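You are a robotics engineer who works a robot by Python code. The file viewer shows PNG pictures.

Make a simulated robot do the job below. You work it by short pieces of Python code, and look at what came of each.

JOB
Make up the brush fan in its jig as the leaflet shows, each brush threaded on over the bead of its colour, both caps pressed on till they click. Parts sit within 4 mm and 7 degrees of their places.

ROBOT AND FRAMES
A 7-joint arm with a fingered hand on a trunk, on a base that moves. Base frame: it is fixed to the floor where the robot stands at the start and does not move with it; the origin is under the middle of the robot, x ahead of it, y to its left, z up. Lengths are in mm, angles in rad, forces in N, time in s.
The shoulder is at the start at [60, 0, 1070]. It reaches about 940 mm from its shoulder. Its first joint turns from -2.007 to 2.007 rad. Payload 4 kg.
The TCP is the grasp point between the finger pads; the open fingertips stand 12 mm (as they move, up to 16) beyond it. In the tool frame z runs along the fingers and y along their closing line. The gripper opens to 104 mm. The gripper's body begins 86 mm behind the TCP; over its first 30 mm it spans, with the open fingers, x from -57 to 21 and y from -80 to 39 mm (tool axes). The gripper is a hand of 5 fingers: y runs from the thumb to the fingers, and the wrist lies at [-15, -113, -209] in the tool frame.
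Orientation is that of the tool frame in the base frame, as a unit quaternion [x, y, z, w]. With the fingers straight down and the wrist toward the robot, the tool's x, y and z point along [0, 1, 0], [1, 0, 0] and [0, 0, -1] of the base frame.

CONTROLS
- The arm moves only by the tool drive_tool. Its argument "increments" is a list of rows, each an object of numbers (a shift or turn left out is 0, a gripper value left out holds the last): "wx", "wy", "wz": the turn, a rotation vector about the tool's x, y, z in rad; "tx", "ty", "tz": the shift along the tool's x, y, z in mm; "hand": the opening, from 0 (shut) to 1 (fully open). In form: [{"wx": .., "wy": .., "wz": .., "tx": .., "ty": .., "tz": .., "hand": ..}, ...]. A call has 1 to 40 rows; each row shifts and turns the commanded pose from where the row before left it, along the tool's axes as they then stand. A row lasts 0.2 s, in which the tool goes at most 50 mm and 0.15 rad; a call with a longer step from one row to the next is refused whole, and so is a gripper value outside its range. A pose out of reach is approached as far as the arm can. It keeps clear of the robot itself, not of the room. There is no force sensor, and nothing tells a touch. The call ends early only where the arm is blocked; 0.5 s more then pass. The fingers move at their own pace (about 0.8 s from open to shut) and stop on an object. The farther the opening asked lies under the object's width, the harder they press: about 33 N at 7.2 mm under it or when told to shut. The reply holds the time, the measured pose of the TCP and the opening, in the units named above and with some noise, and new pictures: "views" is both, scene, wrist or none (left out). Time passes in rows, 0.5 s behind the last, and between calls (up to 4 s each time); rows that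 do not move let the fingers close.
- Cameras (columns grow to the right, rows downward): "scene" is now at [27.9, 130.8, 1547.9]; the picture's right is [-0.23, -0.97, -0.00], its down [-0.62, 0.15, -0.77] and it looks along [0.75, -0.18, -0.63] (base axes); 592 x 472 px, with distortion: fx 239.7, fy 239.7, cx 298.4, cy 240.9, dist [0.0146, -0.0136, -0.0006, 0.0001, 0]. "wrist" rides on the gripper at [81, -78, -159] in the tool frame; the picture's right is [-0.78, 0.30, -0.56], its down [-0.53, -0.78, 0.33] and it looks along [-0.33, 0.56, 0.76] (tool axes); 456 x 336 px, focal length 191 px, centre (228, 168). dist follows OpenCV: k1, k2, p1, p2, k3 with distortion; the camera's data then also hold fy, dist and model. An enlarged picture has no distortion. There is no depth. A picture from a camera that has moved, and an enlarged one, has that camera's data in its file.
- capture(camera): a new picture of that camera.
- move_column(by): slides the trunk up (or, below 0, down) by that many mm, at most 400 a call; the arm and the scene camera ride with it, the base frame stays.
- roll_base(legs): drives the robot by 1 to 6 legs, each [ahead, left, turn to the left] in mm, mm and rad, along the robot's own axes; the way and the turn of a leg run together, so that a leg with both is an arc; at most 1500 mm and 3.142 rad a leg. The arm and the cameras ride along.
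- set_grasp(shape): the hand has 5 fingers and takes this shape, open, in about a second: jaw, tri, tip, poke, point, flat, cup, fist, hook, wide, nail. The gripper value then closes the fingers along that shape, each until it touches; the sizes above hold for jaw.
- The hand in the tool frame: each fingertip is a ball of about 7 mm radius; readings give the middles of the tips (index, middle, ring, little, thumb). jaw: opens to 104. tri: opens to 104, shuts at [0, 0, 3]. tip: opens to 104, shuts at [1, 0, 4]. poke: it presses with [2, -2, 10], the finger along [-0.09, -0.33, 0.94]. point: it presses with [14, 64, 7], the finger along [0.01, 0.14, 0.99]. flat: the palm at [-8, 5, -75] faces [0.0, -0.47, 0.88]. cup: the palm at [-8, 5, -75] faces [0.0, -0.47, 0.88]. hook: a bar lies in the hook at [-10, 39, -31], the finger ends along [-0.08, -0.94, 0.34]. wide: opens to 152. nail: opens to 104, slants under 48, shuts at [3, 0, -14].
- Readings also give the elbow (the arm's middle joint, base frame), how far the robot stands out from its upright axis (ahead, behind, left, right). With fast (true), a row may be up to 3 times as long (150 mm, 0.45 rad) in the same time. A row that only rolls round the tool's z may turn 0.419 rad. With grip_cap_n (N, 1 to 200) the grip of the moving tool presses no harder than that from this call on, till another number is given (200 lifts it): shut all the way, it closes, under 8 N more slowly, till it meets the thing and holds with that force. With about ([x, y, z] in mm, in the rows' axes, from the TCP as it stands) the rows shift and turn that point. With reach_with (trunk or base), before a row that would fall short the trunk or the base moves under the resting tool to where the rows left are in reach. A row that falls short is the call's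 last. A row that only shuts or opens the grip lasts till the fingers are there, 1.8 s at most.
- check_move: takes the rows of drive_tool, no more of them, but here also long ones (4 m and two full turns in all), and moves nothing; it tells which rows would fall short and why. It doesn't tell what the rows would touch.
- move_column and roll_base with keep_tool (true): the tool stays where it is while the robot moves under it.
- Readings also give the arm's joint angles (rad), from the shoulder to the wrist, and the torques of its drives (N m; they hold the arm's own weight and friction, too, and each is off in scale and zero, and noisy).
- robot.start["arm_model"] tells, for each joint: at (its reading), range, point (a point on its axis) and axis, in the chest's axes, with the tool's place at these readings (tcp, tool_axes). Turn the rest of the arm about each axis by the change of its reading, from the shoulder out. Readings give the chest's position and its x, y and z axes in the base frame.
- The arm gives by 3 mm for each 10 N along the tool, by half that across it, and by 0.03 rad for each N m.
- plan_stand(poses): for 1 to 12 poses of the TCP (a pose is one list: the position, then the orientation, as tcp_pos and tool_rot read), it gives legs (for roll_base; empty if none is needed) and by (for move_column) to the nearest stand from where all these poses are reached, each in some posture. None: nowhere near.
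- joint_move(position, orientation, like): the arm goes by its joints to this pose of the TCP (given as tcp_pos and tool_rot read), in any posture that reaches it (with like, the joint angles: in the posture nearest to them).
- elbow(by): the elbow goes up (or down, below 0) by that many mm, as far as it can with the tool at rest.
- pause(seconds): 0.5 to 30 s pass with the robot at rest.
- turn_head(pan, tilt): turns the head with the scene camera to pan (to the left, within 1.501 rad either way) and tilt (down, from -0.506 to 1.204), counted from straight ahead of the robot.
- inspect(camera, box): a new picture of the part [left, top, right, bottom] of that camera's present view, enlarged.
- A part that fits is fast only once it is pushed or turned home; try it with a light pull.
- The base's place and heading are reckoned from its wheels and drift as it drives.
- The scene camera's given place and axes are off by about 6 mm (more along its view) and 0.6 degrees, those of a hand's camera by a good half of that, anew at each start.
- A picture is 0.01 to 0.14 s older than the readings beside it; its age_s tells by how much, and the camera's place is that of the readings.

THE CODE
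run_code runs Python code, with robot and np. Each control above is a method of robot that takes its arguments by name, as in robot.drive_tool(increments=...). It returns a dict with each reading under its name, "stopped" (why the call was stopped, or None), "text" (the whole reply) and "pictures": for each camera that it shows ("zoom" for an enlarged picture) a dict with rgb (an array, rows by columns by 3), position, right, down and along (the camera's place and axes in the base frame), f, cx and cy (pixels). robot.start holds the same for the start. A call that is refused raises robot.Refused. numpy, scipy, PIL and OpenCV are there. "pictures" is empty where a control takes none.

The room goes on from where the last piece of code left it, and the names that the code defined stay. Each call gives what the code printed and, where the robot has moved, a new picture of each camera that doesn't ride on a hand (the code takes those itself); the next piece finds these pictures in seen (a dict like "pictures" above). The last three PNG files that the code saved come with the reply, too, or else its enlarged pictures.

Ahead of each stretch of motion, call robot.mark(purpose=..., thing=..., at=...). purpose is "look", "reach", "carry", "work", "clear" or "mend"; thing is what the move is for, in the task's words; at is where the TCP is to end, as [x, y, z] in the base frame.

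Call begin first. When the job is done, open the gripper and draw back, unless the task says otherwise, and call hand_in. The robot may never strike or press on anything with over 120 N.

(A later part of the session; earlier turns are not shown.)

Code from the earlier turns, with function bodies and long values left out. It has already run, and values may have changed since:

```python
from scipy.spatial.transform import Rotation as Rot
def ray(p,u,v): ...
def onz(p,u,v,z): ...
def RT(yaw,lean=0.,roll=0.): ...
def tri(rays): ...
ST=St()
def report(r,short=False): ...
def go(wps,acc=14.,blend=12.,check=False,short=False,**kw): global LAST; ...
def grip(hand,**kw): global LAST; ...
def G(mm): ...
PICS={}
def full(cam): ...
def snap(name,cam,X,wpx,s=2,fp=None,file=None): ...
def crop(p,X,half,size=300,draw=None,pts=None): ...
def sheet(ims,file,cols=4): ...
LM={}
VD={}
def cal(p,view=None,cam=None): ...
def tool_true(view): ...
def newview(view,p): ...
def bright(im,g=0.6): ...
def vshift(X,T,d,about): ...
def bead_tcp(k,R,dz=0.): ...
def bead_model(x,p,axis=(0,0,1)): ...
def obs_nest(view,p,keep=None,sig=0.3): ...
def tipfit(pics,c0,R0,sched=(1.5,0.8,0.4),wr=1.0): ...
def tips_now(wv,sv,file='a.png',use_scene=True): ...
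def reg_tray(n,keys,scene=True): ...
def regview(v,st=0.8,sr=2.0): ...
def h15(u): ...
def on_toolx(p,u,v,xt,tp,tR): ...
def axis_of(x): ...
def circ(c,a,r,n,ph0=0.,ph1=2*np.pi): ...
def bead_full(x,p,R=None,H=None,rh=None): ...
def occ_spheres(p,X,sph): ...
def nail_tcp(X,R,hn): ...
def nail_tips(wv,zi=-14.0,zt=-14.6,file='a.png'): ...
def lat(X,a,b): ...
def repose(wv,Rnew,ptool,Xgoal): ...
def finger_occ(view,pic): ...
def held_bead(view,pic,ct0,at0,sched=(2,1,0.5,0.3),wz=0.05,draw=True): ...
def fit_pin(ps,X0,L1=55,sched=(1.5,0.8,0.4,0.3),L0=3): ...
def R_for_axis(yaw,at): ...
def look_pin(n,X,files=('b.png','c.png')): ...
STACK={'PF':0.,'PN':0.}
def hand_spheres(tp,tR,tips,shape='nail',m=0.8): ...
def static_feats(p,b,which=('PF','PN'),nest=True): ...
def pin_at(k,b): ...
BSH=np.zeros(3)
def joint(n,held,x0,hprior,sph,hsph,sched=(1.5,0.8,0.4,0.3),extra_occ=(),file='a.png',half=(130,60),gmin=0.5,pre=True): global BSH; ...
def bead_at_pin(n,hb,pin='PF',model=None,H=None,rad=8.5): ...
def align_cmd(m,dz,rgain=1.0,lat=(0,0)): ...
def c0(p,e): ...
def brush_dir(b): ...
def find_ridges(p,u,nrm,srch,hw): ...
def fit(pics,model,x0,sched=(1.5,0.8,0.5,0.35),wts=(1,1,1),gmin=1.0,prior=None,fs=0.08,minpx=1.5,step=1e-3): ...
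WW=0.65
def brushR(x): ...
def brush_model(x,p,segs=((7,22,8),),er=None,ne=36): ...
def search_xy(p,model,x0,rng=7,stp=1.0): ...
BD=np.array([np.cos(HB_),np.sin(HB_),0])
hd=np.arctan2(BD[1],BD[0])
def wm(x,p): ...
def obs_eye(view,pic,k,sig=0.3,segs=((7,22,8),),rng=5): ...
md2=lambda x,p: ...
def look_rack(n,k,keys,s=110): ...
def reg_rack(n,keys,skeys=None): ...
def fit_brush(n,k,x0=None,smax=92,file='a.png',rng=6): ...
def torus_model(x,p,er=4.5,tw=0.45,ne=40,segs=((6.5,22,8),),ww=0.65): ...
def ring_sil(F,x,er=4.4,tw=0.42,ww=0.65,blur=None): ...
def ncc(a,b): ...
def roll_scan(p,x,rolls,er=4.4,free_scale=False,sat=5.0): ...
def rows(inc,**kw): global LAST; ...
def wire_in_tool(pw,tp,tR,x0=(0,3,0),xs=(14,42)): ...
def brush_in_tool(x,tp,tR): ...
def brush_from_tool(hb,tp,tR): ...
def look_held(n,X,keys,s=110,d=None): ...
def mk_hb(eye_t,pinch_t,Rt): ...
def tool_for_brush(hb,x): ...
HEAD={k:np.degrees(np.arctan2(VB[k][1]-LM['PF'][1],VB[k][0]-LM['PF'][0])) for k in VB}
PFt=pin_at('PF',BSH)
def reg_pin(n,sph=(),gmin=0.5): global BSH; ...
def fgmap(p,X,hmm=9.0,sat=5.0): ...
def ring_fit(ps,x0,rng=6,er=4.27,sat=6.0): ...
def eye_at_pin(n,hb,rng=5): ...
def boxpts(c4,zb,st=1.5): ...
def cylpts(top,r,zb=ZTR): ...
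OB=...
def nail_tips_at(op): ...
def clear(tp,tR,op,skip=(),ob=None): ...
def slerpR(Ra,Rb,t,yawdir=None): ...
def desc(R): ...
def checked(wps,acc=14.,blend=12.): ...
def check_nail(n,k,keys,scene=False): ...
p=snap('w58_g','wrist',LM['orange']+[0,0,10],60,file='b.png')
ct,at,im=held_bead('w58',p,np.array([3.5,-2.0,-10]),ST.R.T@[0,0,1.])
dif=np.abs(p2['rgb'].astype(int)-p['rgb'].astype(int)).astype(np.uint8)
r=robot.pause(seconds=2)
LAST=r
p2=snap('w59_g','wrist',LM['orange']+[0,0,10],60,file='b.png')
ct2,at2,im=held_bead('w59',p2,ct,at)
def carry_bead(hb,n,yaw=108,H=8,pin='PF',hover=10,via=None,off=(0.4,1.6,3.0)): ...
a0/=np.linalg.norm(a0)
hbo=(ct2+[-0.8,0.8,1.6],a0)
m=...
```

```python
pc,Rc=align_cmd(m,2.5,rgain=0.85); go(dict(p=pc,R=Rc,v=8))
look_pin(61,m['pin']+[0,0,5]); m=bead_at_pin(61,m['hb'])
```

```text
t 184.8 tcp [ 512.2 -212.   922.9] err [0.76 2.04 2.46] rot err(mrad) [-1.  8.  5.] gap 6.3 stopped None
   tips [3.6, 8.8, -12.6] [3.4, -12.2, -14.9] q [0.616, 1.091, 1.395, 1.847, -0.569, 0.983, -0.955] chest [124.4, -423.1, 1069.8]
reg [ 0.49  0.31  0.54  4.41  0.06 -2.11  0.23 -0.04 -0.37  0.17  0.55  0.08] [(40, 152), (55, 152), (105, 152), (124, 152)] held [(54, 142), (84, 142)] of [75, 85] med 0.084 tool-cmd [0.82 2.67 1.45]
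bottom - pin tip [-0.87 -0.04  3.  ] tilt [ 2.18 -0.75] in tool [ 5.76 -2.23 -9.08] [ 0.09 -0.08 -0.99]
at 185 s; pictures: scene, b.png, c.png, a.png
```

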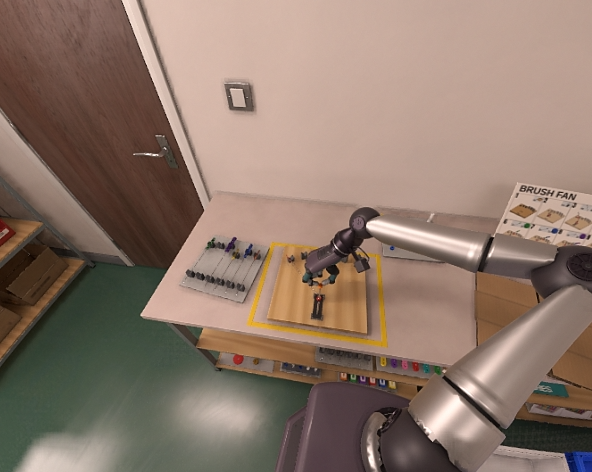

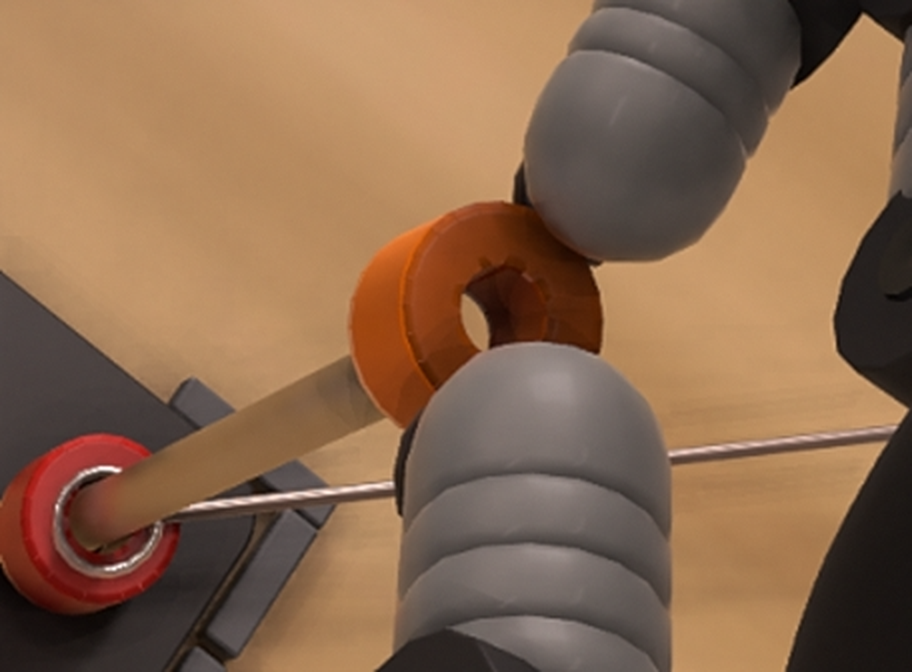

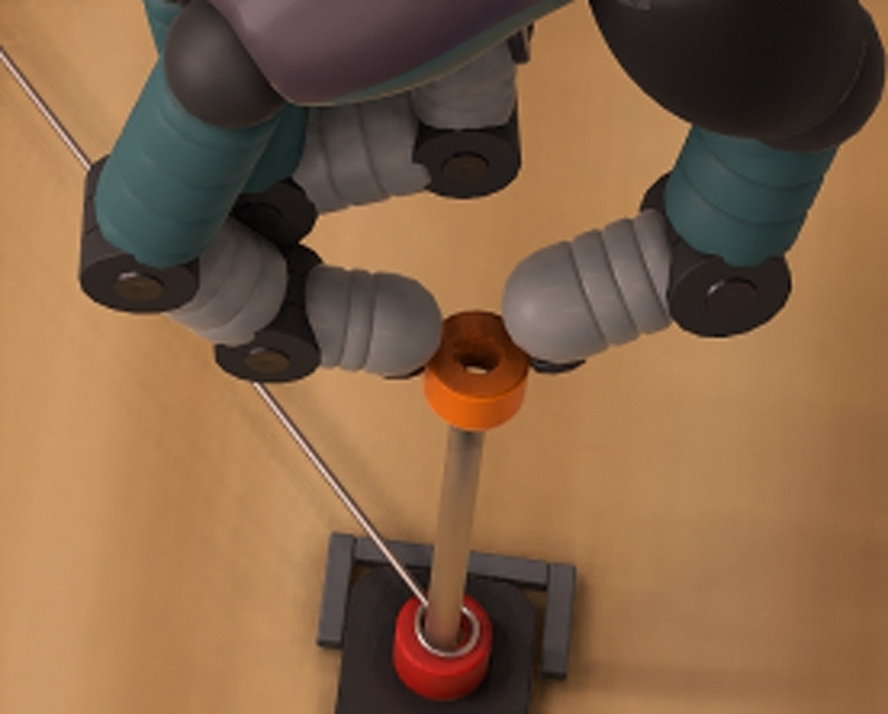

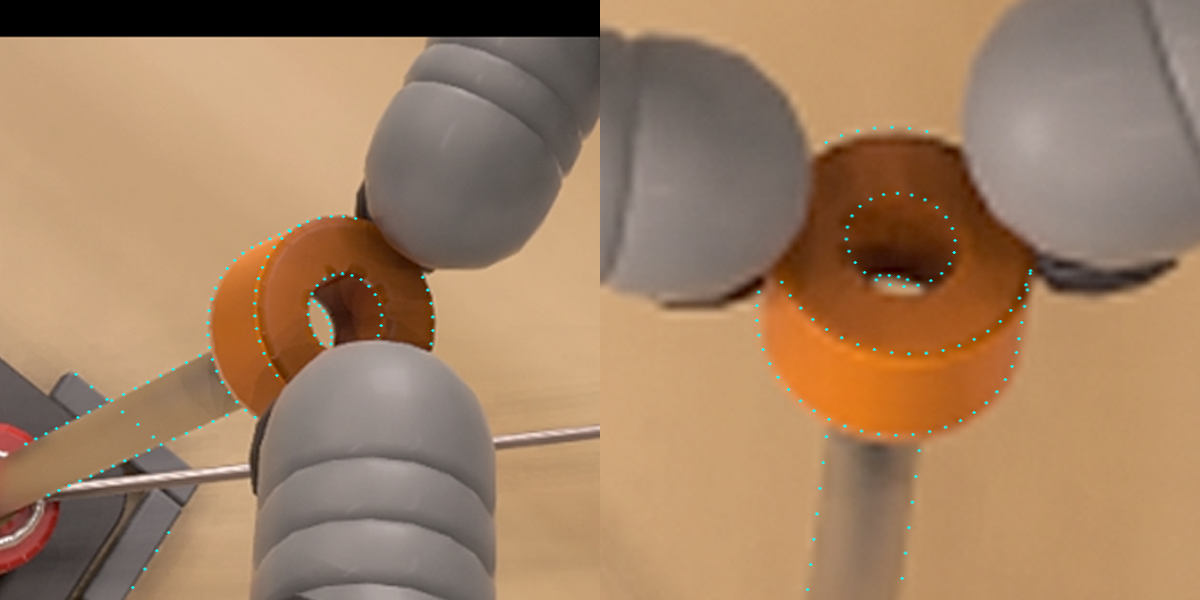

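```python
d=m['pin']-m['bot']
go([dict(p=ST.p+[d[0]*0.9,d[1]*0.9,-1.5],v=3),dict(p=ST.p+[d[0]*0.9,d[1]*0.9,d[2]-8],v=3)],blend=0.5)
look_pin(62,m['pin']+[0,0,-2]); m=bead_at_pin(62,m['hb'])
```

```text
t 186.1 tcp [ 512.9 -210.9  911.9] err [0.67 3.1  2.46] rot err(mrad) [-1.  8.  5.] gap 6.3 stopped None
   tips [3.6, 8.8, -12.6] [3.4, -12.2, -14.9] q [0.607, 1.105, 1.372, 1.848, -0.583, 0.963, -0.962] chest [124.4, -423.1, 1069.8]
reg [-0.55 -0.49 -0.77  3.56  0.03 -2.71  0.29 -0.06 -0.43  0.15  0.54  0.1 ] [(28, 152), (53, 152), (96, 152), (111, 152)] held [(52, 142), (73, 142)] of [73, 83] med 0.074 tool-cmd [0.98 2.87 1.79]
bottom - pin tip [ 0.01 -0.06 -7.89] tilt [2.72 2.14] in tool [ 5.69 -2.07 -8.86] [ 0.06 -0.04 -1.  ]
at 186 s; pictures: scene, b.png, c.png, a.png
```

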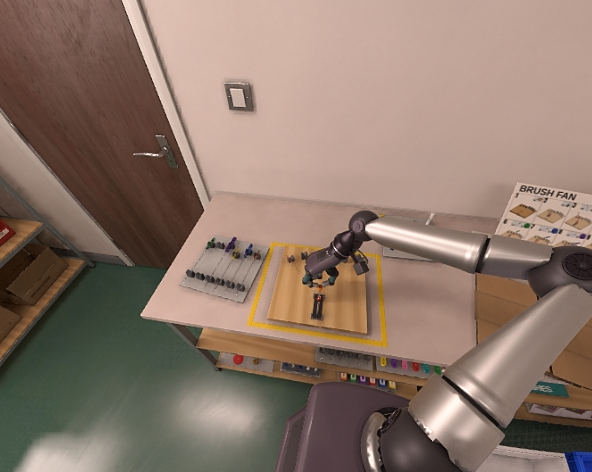

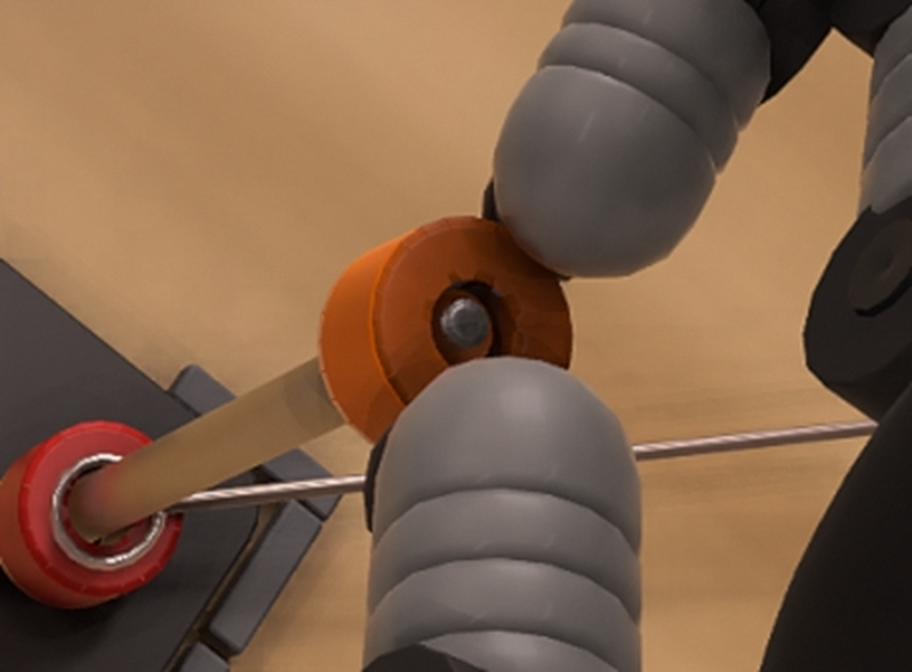

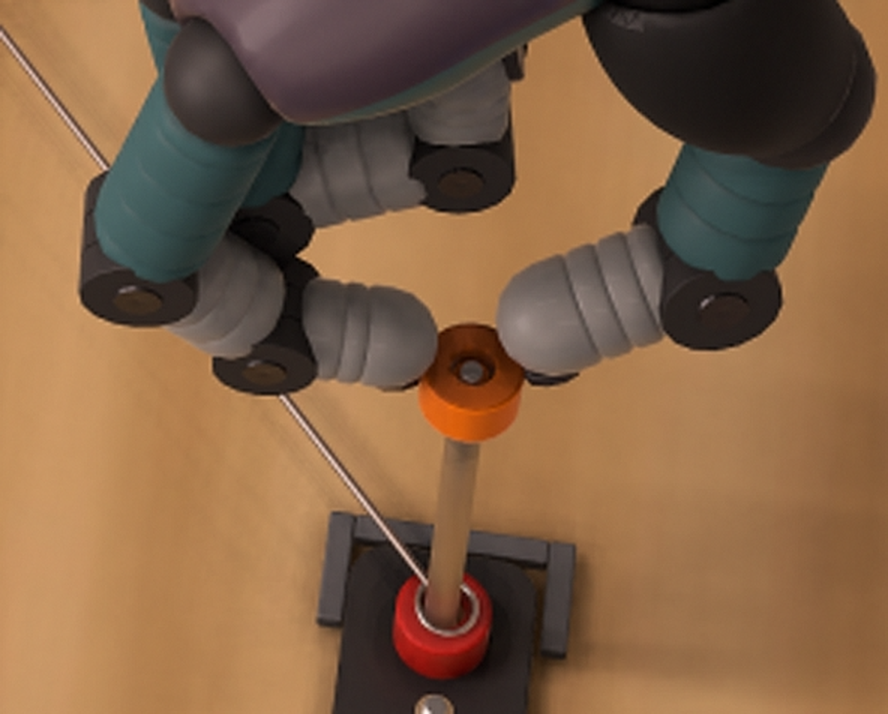

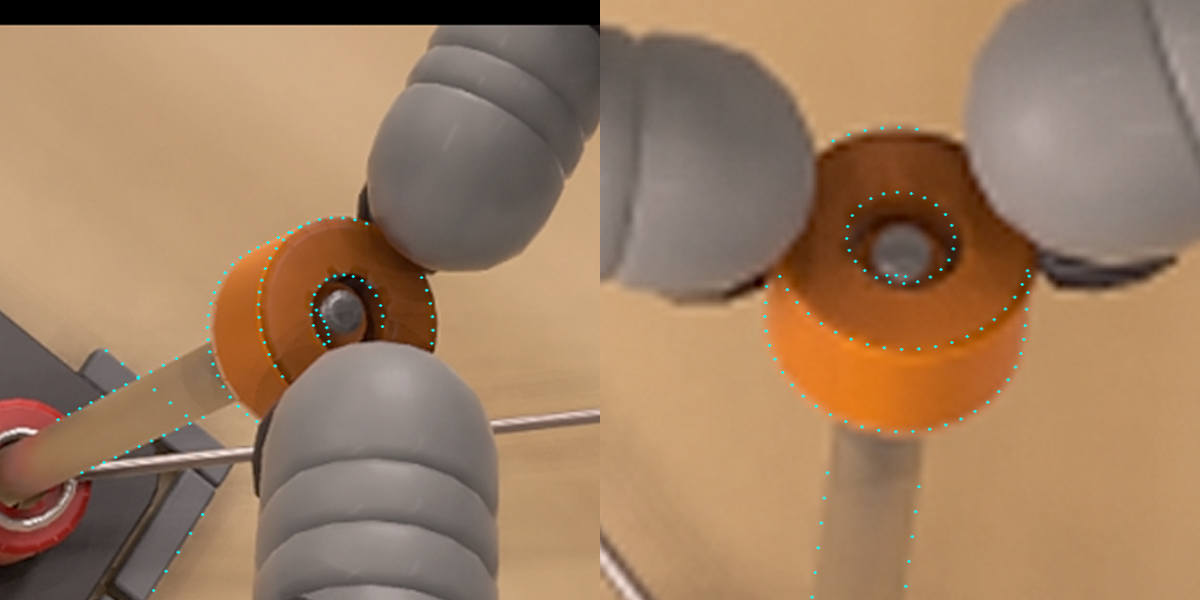

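```python
def lower_release(m,seat,gap=5,op=22,comp=(0.5,-1.0)):
    dz=seat+gap-m['bot'][2]; f=abs(dz)/55
    go([dict(p=ST.p+[comp[0]*f*0.85,comp[1]*f*0.85,dz+6],v=12),dict(p=ST.p+[comp[0]*f,comp[1]*f,dz],v=6)],blend=2,acc=6)
lower_release(m,853.6)
look_pin(63,np.r_[PFt[:2],862],files=('a.png',None))
robot.mark(purpose='clear',thing='orange bead',at=[512,-212,930])
grip(G(22))
look_pin(64,np.r_[PFt[:2],862])
snap('s64_r','scene',LM['eye_yellow']+BD*70,110)
```

```text
t 190.3 tcp [ 512.1 -211.3  856.6] err [-0.62  3.69  1.49] rot err(mrad) [1. 8. 5.] gap 5.9 stopped None
   tips [4.0, 10.5, -13.5] [1.7, -13.7, -14.7] q [0.576, 1.187, 1.269, 1.866, -0.665, 0.873, -0.983] chest [124.5, -422.9, 1070.1]
t 191.7 tcp [ 513.8 -213.   856.4] err [1.08 1.99 1.29] rot err(mrad) [-1.  8.  5.] gap 22.0 stopped None
   tips [2.3, 19.2, -12.9] [2.0, -19.1, -15.1] q [0.578, 1.189, 1.267, 1.868, -0.668, 0.871, -0.983] chest [124.5, -423.1, 1070.1]
at 192 s; pictures: scene, a.png, b.png, c.png
```

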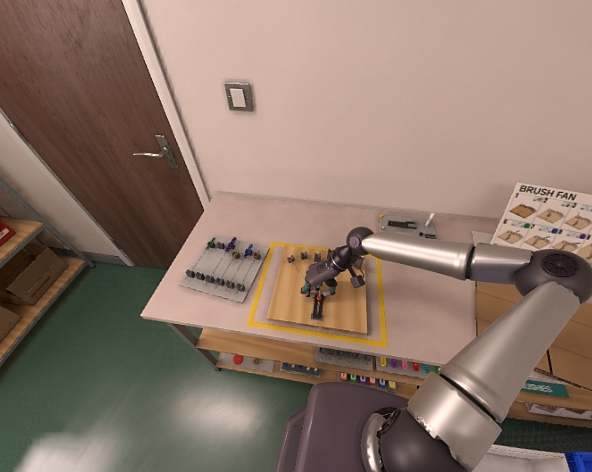

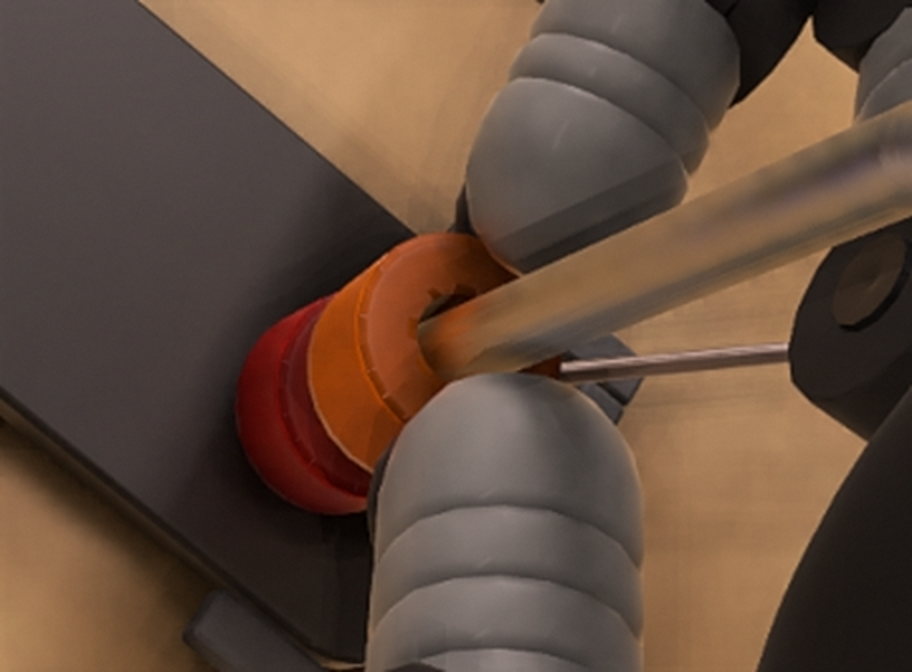

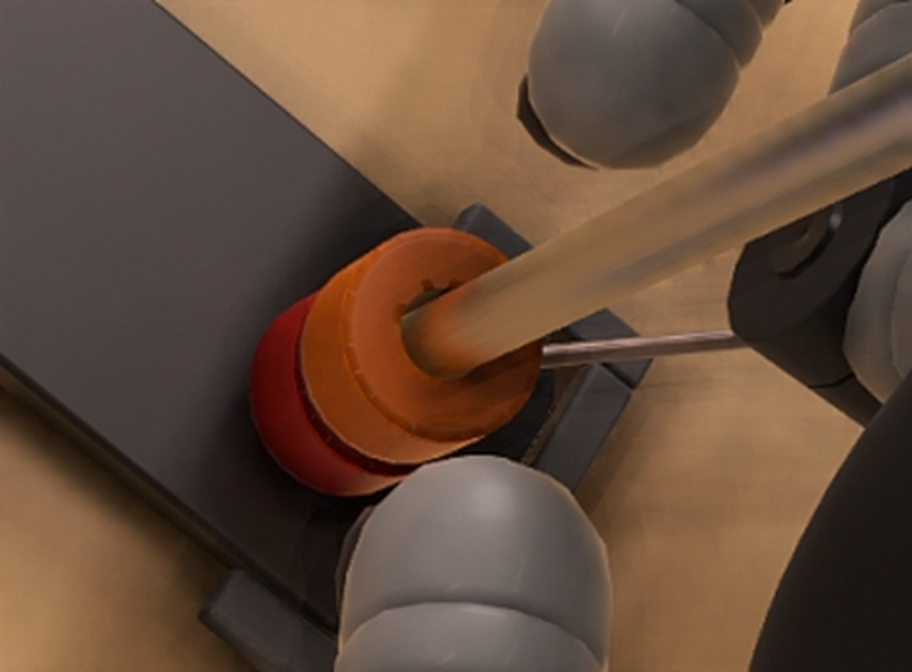

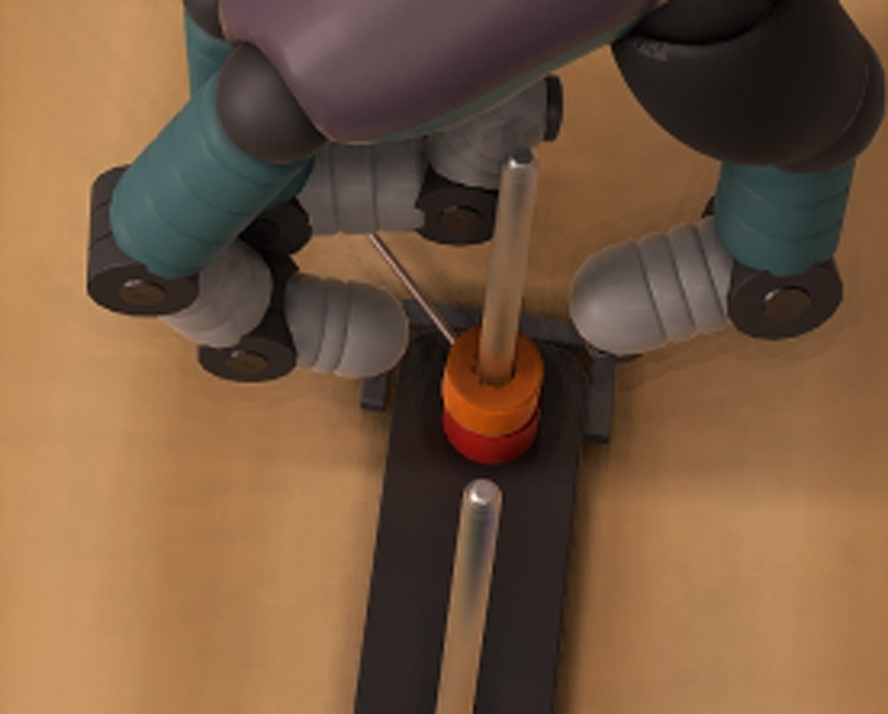

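```python
STACK['PF']=17.4
BL=np.array([-BD[1],BD[0],0]); E0=LM['eye_red'].copy()
def rk(P): P=np.array(P)-np.r_[E0[:2],0]; return np.array([P@BD,P@BL,P[2]]).round(1)
pm=cal(PICS['w48_m'],'w48'); ps_=cal(PICS['s48_r'],'s48')
# corners of the purple brush's block (2x wrist picture, 1.5x scene picture)
W={'Rtop_near':(123,502),'Rtop_far':(205,540),'Ltop_near':(232,349),'Ltop_far':(308,395)}
S={'Rtop_near':(541,468),'Ltop_near':(472,443),'Rtop_far':(548,443),'Ltop_far':(483,426)}
for k in W:
    X,e=tri([ray(pm,W[k][0]/2,W[k][1]/2),ray(ps_,S[k][0]/1.5,S[k][1]/1.5)]); print(k,rk(X),e,[rk(onz(pm,W[k][0]/2,W[k][1]/2,z)) for z in (857,860)])
sheet([bright(crop(pm,LM['eye_purple']+BD*32,100,600)),bright(crop(ps_,LM['eye_purple']+BD*32,50,600))],'a.png',2)
print(PICS['s48_r']['rgb'].shape,PICS['w48_m']['rgb'].shape)
```

```text
Rtop_near [ 29.7 -55.1 854.9] [2.37, 2.37] [array([ 28.2, -53.6, 857. ]), array([ 28.2, -54.1, 860. ])]
Rtop_far [ 40.6 -53.8 855.5] [0.76, 0.76] [array([ 40. , -53.5, 857. ]), array([ 39.8, -54. , 860. ])]
Ltop_near [ 29.  -30.9 863.1] [1.17, 1.17] [array([ 28.4, -27.7, 857. ]), array([ 28.4, -28.8, 860. ])]
Ltop_far [ 41.4 -27.1 854.4] [0.38, 0.38] [array([ 41.4, -28.3, 857. ]), array([ 41.2, -29.3, 860. ])]
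(476, 592, 3) (336, 456, 3)
at 192 s; pictures: a.png
```

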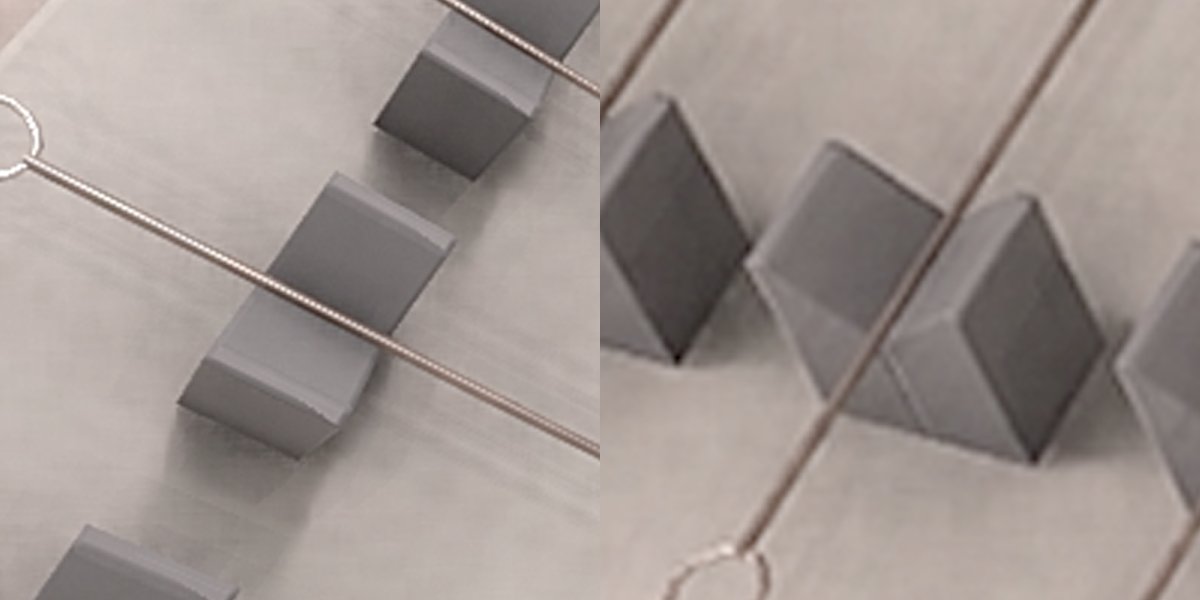

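```python
ORDER=['green','red','purple','yellow','blue','orange']
def rack_edges(b,p,blocks=range(6),n=6):
    s0,s1,W,zt,zb,zv,y0,fl,sp=b; Xs=[];Ts=[]
    def seg(A,B,m=n):
        A=np.array(A,float);B=np.array(B,float); t=np.linspace(0.15,0.85,m); Q=A+np.outer(t,B-A); d=(B-A)/np.linalg.norm(B-A)
        Xs.append(np.r_[E0[:2],0]+np.outer(Q[:,0],BD)+np.outer(Q[:,1],BL)+np.outer(Q[:,2],[0,0,1])); Ts.append(np.tile(d[0]*BD+d[1]*BL+d[2]*np.array([0,0,1.]),(m,1)))
    for i in blocks:
        c=y0+(1-i)*sp
        seg((s0,c+W,zt),(s1,c+W,zt)); seg((s0,c-W,zt),(s1,c-W,zt)); seg((s0,c-W,zb),(s1,c-W,zb))
        seg((s1,c+W-fl,zt),(s1,c,zv)); seg((s1,c-W+fl,zt),(s1,c,zv)); seg((s1,c-W,zt),(s1,c-W,zb))
        seg((s0,c+W-fl,zt),(s0,c,zv)); seg((s0,c-W,zt),(s0,c-W,zb))
    return np.vstack(Xs),np.vstack(Ts)
pics=[cal(PICS[a],b) for a,b in (('w48_m','w48'),('w49_m','w49'),('w50_m','w50'),('s48_r','s48'),('s50_r','s50'),('w45_full','w45'))]
RB=np.array([28.2,41.5,11.6,855,829.3,845.7,-2.5,1.0,38.0])
RB[6]=0; md=lambda b,p:rack_edges(b,p)
RB,inf=fit(pics[:5],md,RB,sched=(2.5,1.5,0.8,0.5),prior=lambda b:np.r_[(b[7]-1)*0.3,(b[8]-38)*3]); print(RB,inf['per'],inf['med'])
sheet([bright(crop(pics[1],LM['eye_red']+BD*34,200,700,draw=md(RB,pics[1])[0])),bright(crop(pics[3],LM['eye_yellow']+BD*34,200,700,draw=md(RB,pics[3])[0]))],'a.png',2)
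for k in ('orange','blue'):
    for nm,v in (('s48_r','s48'),('s49_r','s49'),('s50_r','s50')):
        q=cal(PICS[nm],v); md_=lambda x,p:brush_model(x,p,((7,22,8),)); x0=np.r_[LM['eye_red']+BL*(-38*(ORDER.index(k)-1)),hd,0,0]
        x1,_=search_xy(q,md_,x0,rng=3); x,inf=fit([q],md_,x1,sched=(0.8,0.5),gmin=0.4,prior=lambda x:np.r_[(x[2]-x0[2])*1.0,(x[3:]-x0[3:])*20]); print(k,x[:3],x[:3]-x0[:3],inf['per'])
```

```text
[ 27.64  41.61  10.89 854.9  828.42 846.17   0.01   1.74  38.04] [(143, 288), (139, 288), (122, 288), (272, 288), (274, 288)] 0.07273846766235093
orange [449.2   45.43 846.57] [ 0.   -0.24 -0.  ] [(34, 44)]
orange [449.25  45.52 846.57] [ 0.05 -0.15 -0.  ] [(34, 44)]
orange [449.29  45.49 846.57] [ 0.09 -0.18 -0.  ] [(29, 44)]
blue [450.24  83.48 846.57] [-0.06 -0.18 -0.  ] [(29, 44)]
blue [450.37  83.49 846.57] [ 0.06 -0.17 -0.  ] [(27, 44)]
blue [450.16  83.57 846.57] [-0.14 -0.09 -0.  ] [(28, 44)]
at 192 s; pictures: a.png
```

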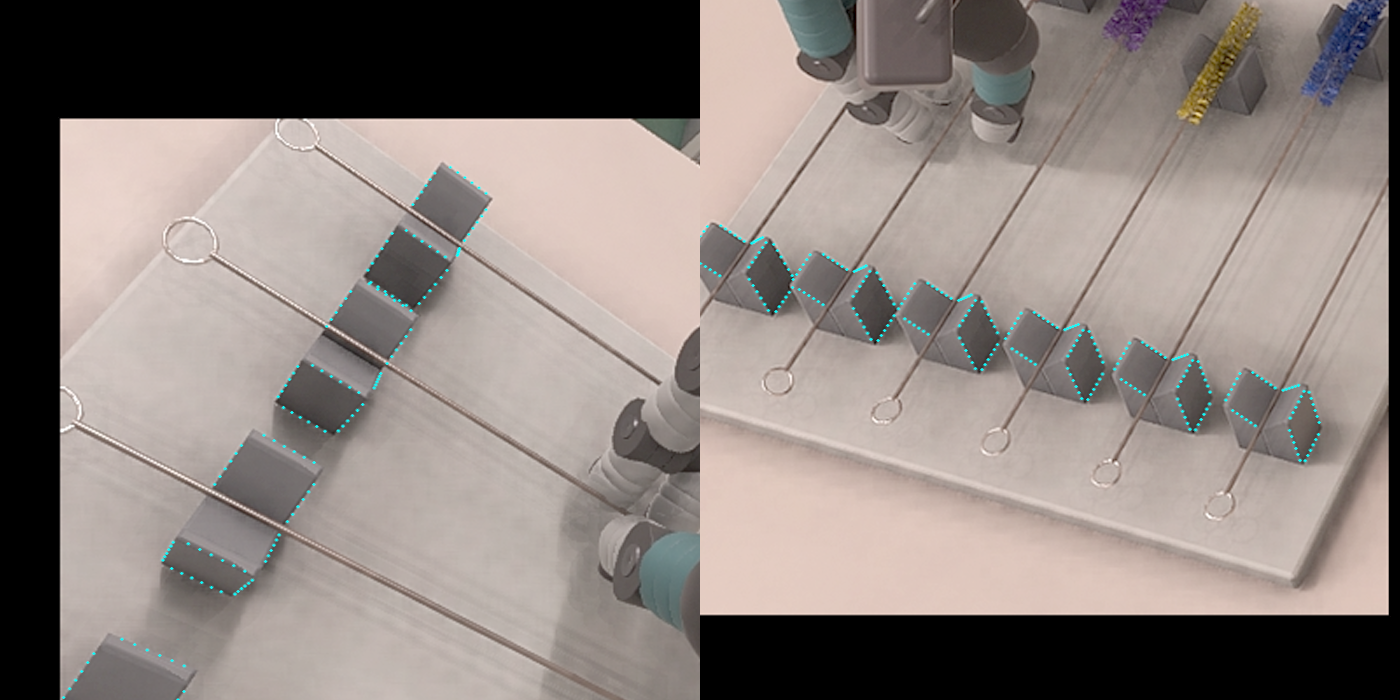

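```python
LM['eye_orange']=np.array([449.25,45.5,846.57]); INRACK=['green','purple','yellow','blue','orange']
def reg_blocks(view,names,wires=None,sc=False):
    VD[view]=np.zeros(6); ps=[cal(PICS[n],view) for n in names]; about=E0+BD*35-BL*60
    X0,T0=rack_edges(RB,None); hw=np.zeros(len(X0))
    for k in (INRACK if wires is None else wires):
        Xw=LM['eye_'+k]+np.outer(np.r_[np.linspace(7,24,6),np.linspace(46,90,12)],BD); X0=np.vstack([X0,Xw]); T0=np.vstack([T0,np.tile(BD,(18,1))]); hw=np.r_[hw,np.full(18,WW)]
    def md(d,p): X,T=vshift(X0,T0,d,about); return X,T,np.ones(len(X)),hw
    st,sr=(0.4,0.5) if sc else (1.0,2.0)
    d,inf=fit(ps,md,np.zeros(6),sched=(3,1.5,0.7,0.4),gmin=0.6,prior=lambda d:np.r_[d[:3]/st*0.08,d[3:]/sr*0.08])
    Rw=Rot.from_rotvec(d[3:6]*1e-3).as_matrix(); back=lambda X:(X-about-d[:3])@Rw+about
    def fix(p):
        q=dict(p); q.update(position=back(p['position']),right=Rw.T@p['right'],down=Rw.T@p['down'],along=Rw.T@p['along']); return q
    if sc: print('scene reg',d.round(2),inf['per']); return fix
    tp,tR=tool_true(view); tp,tR=back(tp),Rw.T@tR; print('reg',d.round(2),inf['per'],'tool',tp); return tp,tR,fix
for n in (48,49,50):
    v='w%d'%n; keep=VD[v].copy(); print(tool_true(v)[0]); reg_blocks(v,[v+'_m'],['green','purple','yellow']); VD[v]=keep
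OFFR=np.array([-1.9,1.4,2.4]); Rr=RT(88.3)
def rack_goal(k,s): return np.r_[(LM['eye_'+k]+BD*s-BL*0.8)[:2],850.4]
def to_rack(k,s,n):
    g=rack_goal(k,s); hov=g-OFFR+[0,0,42]; R0=ST.R.copy(); p0=ST.p.copy(); up=np.r_[p0[:2],932]
    wps=[dict(p=up,v=25),dict(p=up+[8,25,14],R=slerpR(R0,Rr,0.1)),dict(p=hov+[0,-20,25],R=Rr),dict(p=hov,v=25)]
    if not checked(wps,blend=6): return
    robot.mark(purpose='reach',thing=k+' brush',at=[round(float(v),1) for v in g])
    go(wps,blend=6); r=robot.set_grasp(shape='tri'); globals()['LAST']=r; ST.hand=1.0
    return look_brush(n,k,s)
def look_brush(n,k,s,X=None):
    wv,sv='w%d'%n,'s%d'%n; fw=full('wrist'); fs=full('scene'); E=LM['eye_'+k] if X is None else X
    a=snap(wv+'_m','wrist',E0+BD*40+BL*((LM['eye_'+k]-E0)@BL+10),190,fp=fw,file='a.png'); newview(wv,a); snap(wv+'_e','wrist',E,76,fp=fw); snap(wv+'_g','wrist',E+BD*(s-12),76,fp=fw,file='b.png')
    b=snap(sv+'_r','scene',E0+BD*70-BL*57,98,fp=fs,file='c.png',s=1.5); newview(sv,b); snap(sv+'_e','scene',E+BD*5,45,fp=fs)
    tp,tR,fix=reg_blocks(wv,[wv+'_m']); print('tool-cmd',tp-ST.p,'rot',np.degrees(Rot.from_matrix(tR@ST.R.T).as_rotvec())); return dict(tp=tp,tR=tR,fix=fix,n=n)
L=to_rack('orange',104,65)
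```

```text
[563.63 194.24 848.6 ]
reg [ 0.7   0.56  1.57 -2.26 -2.44  2.75] [(178, 342)] tool [563.6  194.2  848.29]
[563.88 194.15 849.97]
reg [-0.29 -0.92  0.36 -3.04 -0.93  1.5 ] [(171, 342)] tool [563.91 194.03 849.93]
[563.91 194.87 861.34]
reg [-1.87 -0.02  0.19 -1.26 -0.78  1.7 ] [(170, 342)] tool [564.02 194.68 861.25]
12 rows: every row is in reach
t 194.6 tcp [553.9  43.5 892.7] err [-1.18  3.21  2.7 ] rot err(mrad) [-2.  8.  6.] gap 22.0 stopped None
   tips [2.3, 19.2, -12.9] [2.0, -19.1, -15.1] q [-0.115, 1.068, 1.047, 1.463, -0.702, 0.56, -0.398] chest [123.6, -422.2, 1068.2]
reg [-0.82 -0.74  0.81 -1.95 -0.24  1.81] [(220, 378)] tool [554.1   42.53 891.85]
tool-cmd [-0.98  2.24  1.85] rot [0.16 0.3  0.23]
at 197 s; pictures: scene, a.png, b.png, c.png
```

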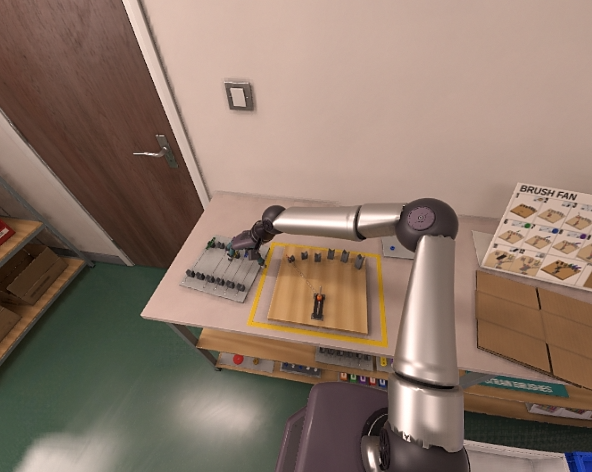

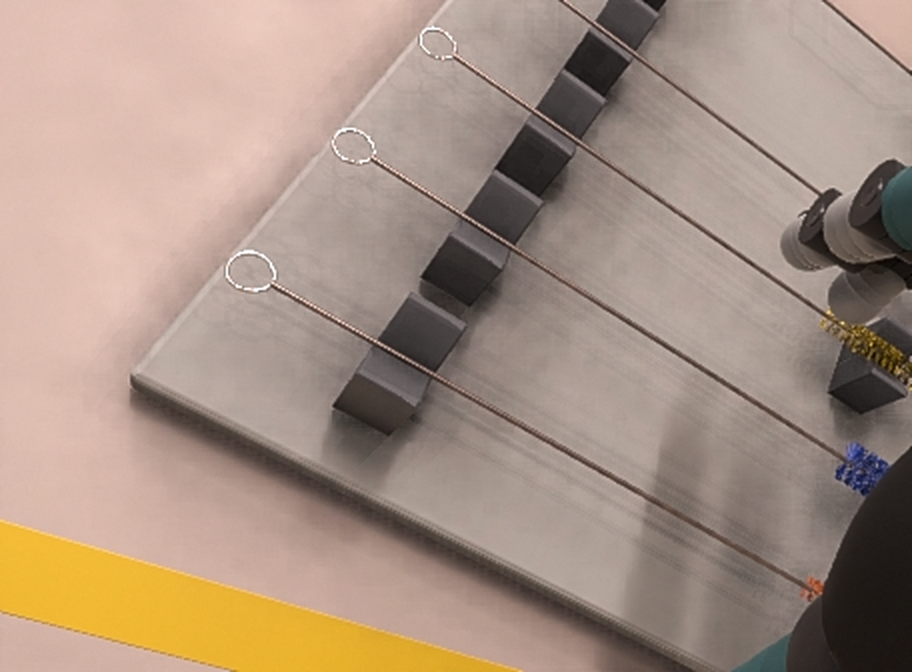

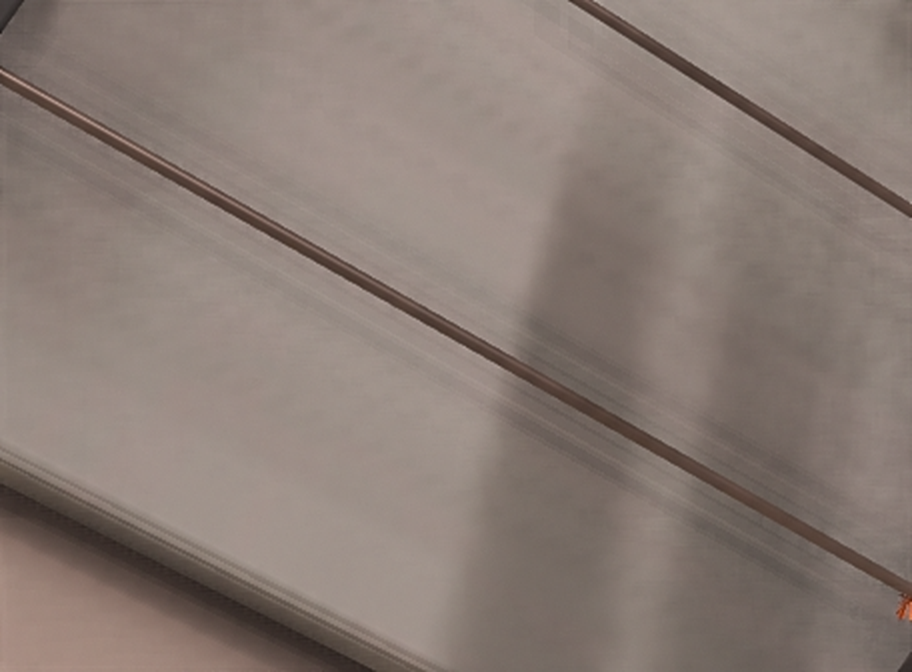

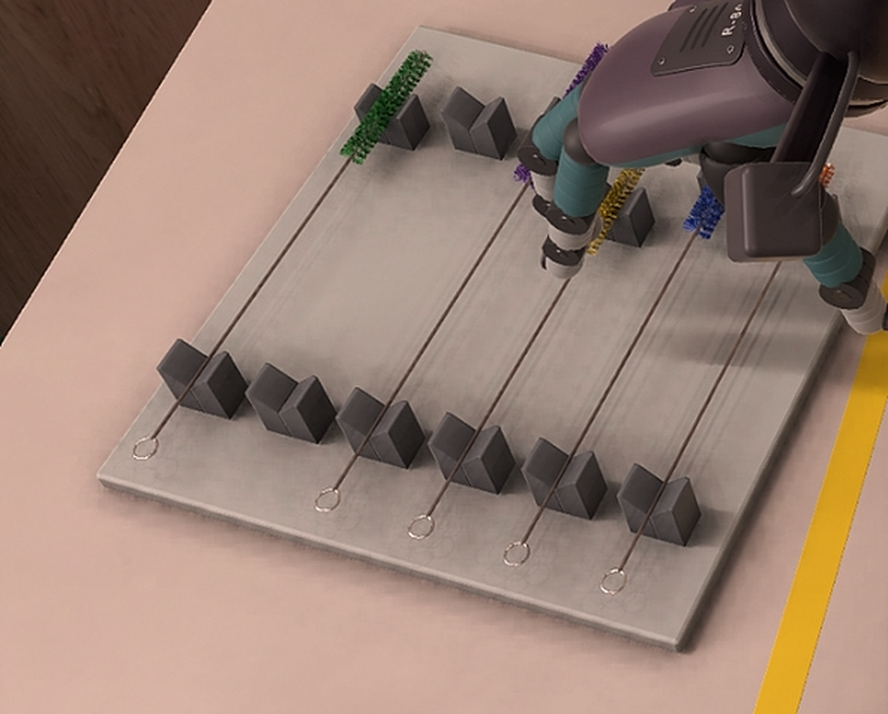

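```python
def down_brush(L,k,s,n):
    g=rack_goal(k,s); pc=ST.p+g-L['tp']; dR=Rot.from_matrix(Rr@L['tR'].T); Rc=dR.as_matrix()@ST.R if dR.magnitude()>0.012 else ST.R
    go([dict(p=pc+[0,0,26],hand=G(16),R=Rc,v=10),dict(p=pc+[0,0,7],hand=G(12),v=10),dict(p=pc,v=4)],blend=2)
    L=look_brush(n,k,s); print('goal - tool',g-L['tp'],'in tool',L['tR'].T@(g-L['tp']),LAST['fingertips'])
    x,inf=wire_in_tool(L['fix'](cal(PICS['w%d_g'%n],'w%d'%n)),L['tp'],L['tR']); print('wire y at z=3, slope',x,inf['per']); return L
L=down_brush(L,'orange',104,66)
```

```text
t 201.3 tcp [552.9  41.7 850.5] err [-1.26  2.25  1.95] rot err(mrad) [-2.  8.  6.] gap 12.0 stopped None
   tips [7.8, 12.9, 3.7] [-0.1, -14.0, 3.2] q [-0.138, 1.124, 0.986, 1.473, -0.73, 0.48, -0.403] chest [123.6, -422.1, 1068.2]
reg [ 0.54 -0.53  1.5  -2.88 -2.93  1.82] [(204, 378)] tool [552.99  41.64 849.59]
tool-cmd [-1.17  2.19  1.04] rot [0.26 0.36 0.24]
goal - tool [0.19 0.05 0.81] in tool [-0.19  0.06 -0.81] [[7.8, 12.9, 3.7], [-9.3, 12.9, 4.1], [-24.9, -7.2, -54.8], [-36.3, -8.3, -62.4], [-0.1, -14.0, 3.2]]
wire y at z=3, slope [ 0.86  3.   -0.  ] [(16, 16)]
at 201 s; pictures: scene, a.png, b.png, c.png
```

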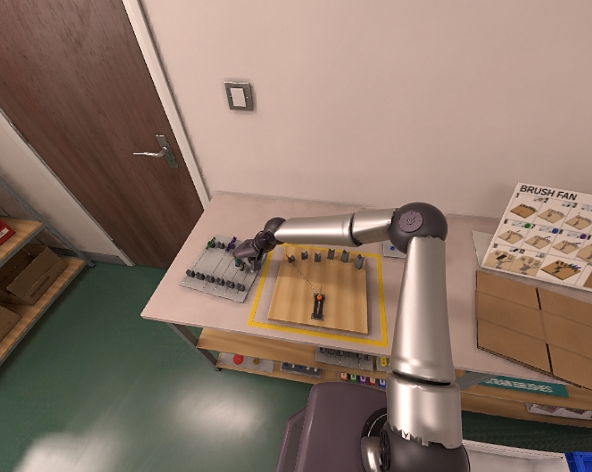

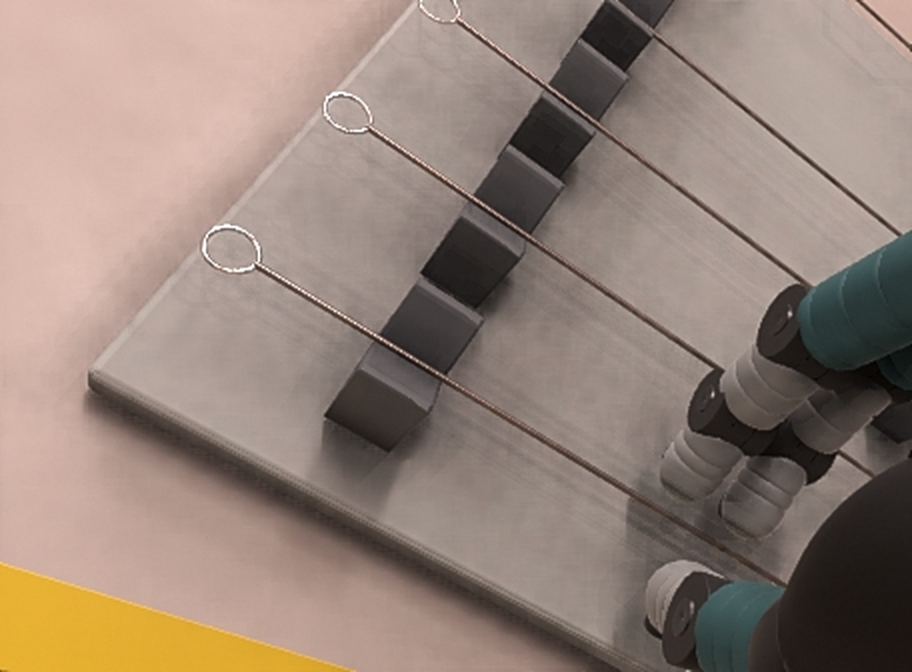

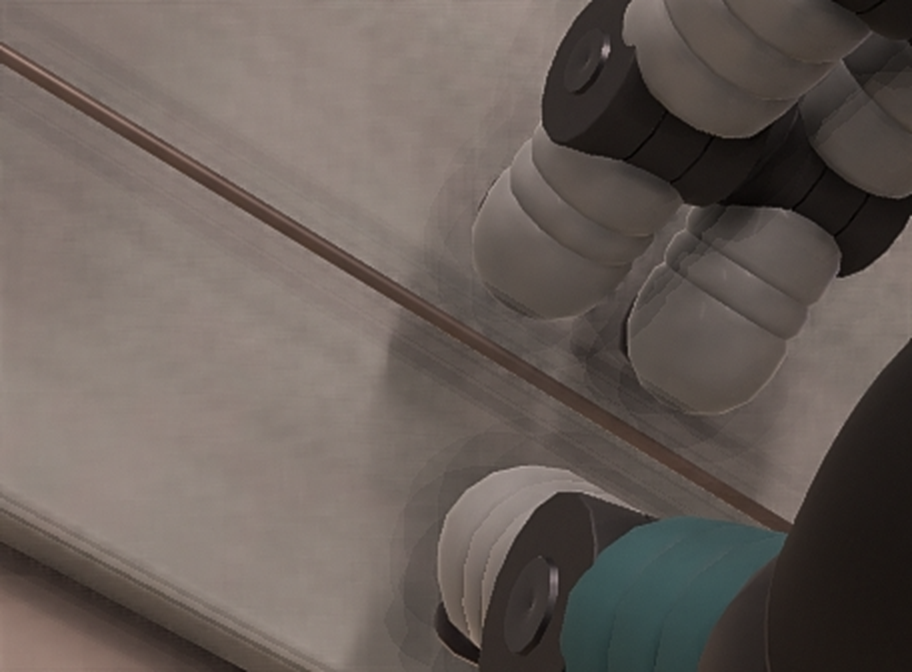

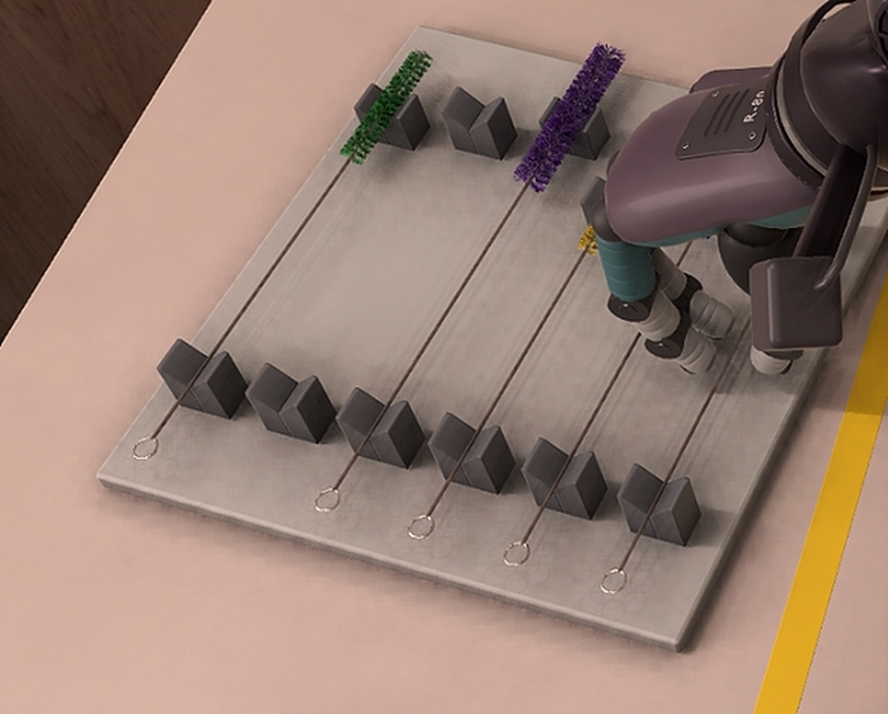

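```python
def held_brush(n,k,s,X,hbp=None,file='a.png'):
    """after look_brush: the brush in the tool frame"""
    wv,sv='w%d'%n,'s%d'%n
    fs=reg_blocks(sv,[sv+'_r'],sc=True); pw=L['fix'](cal(PICS[wv+'_e'],wv)); pe=fs(cal(PICS[sv+'_e'],sv))
    x=ring_fit([pw,pe],np.r_[X,hd,0,0],rng=7); tp,tR=L['tp'],L['tR']
    w,inf=wire_in_tool(L['fix'](cal(PICS[wv+'_g'],wv)),tp,tR); print('wire y at z=3, slope',w,inf['per'])
    e,Rt=brush_in_tool(x,tp,tR); hb=mk_hb(e,[0,0.9,3-(w[0]-0.9)/0.49],Rt); print('eye in tool',e)
    t=np.linspace(0,2*np.pi,24); C=x[:3]+4.27*(np.outer(np.cos(t),brushR(x)[:,0])+np.outer(np.sin(t),brushR(x)[:,1]))
    sheet([crop(p,x[:3],h,450,draw=C) for p,h in zip((pw,pe),(75,50))],file,2); return hb,x
def close_brush(L,k,s,n,dz):
    rows([dict(tz=-dz,hand=G(6)),dict(hand=G(6)),dict(hand=G(0.6))],grip_cap_n=3)
    robot.mark(purpose='carry',thing=k+' brush',at=[round(float(v),1) for v in np.r_[PFt[:2]+s*np.array([np.cos(np.radians(HEAD[k])),np.sin(np.radians(HEAD[k]))]),WZ[k]+4]])
    go(dict(p=ST.p+[0,0,12],v=6)); INRACK.remove(k)
    return look_brush(n,k,s,LM['eye_'+k]+[0,0,13])
WZ=dict(red=852.9,orange=862.3,yellow=871.7,green=881.1,blue=890.5,purple=899.9)
L=close_brush(L,'orange',104,67,1.2)
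hbO,x=held_brush(67,'orange',104,LM['eye_orange']+[0,0,13])
```

```text
t 202.8 tcp [552.6  42.4 851.8] err [-1.56  2.95  2.05] rot err(mrad) [-2.  6.  6.] gap 0.0 stopped None
   tips [8.4, 5.6, 4.7] [-0.4, -6.2, 2.8] q [-0.138, 1.122, 0.988, 1.473, -0.73, 0.482, -0.403] chest [123.6, -422.1, 1068.2]
[[8.4, 5.6, 4.7], [-7.7, 6.5, 4.4], [-25.2, -7.1, -58.3], [-36.0, -9.0, -64.2], [-0.4, -6.2, 2.8]]
t 204.1 tcp [552.4  43.5 864.2] err [-1.76  4.05  2.45] rot err(mrad) [-2.  8.  6.] gap 0.0 stopped None
   tips [8.6, 4.6, 3.8] [0.2, -5.3, 3.1] q [-0.133, 1.105, 1.002, 1.473, -0.717, 0.501, -0.403] chest [123.6, -422.2, 1068.2]
reg [ 0.46  0.4   0.32 -1.33 -0.29  1.58] [(197, 360)] tool [552.8   41.87 862.93]
tool-cmd [-1.36  2.42  1.18] rot [0.14 0.29 0.21]
scene reg [ 0.02 -0.2  -0.15 -0.62 -0.18  1.18] [(349, 360)]
ring [448.48  45.43 846.67] roll 34.1 ncc [np.float64(0.86), np.float64(0.89)] rays [0.06, 0.06]
wire y at z=3, slope [ 2.79  3.   -0.16] [(2, 16)]
eye in tool [104.29   0.82  16.8 ]
at 204 s; pictures: scene, b.png, c.png, a.png
```

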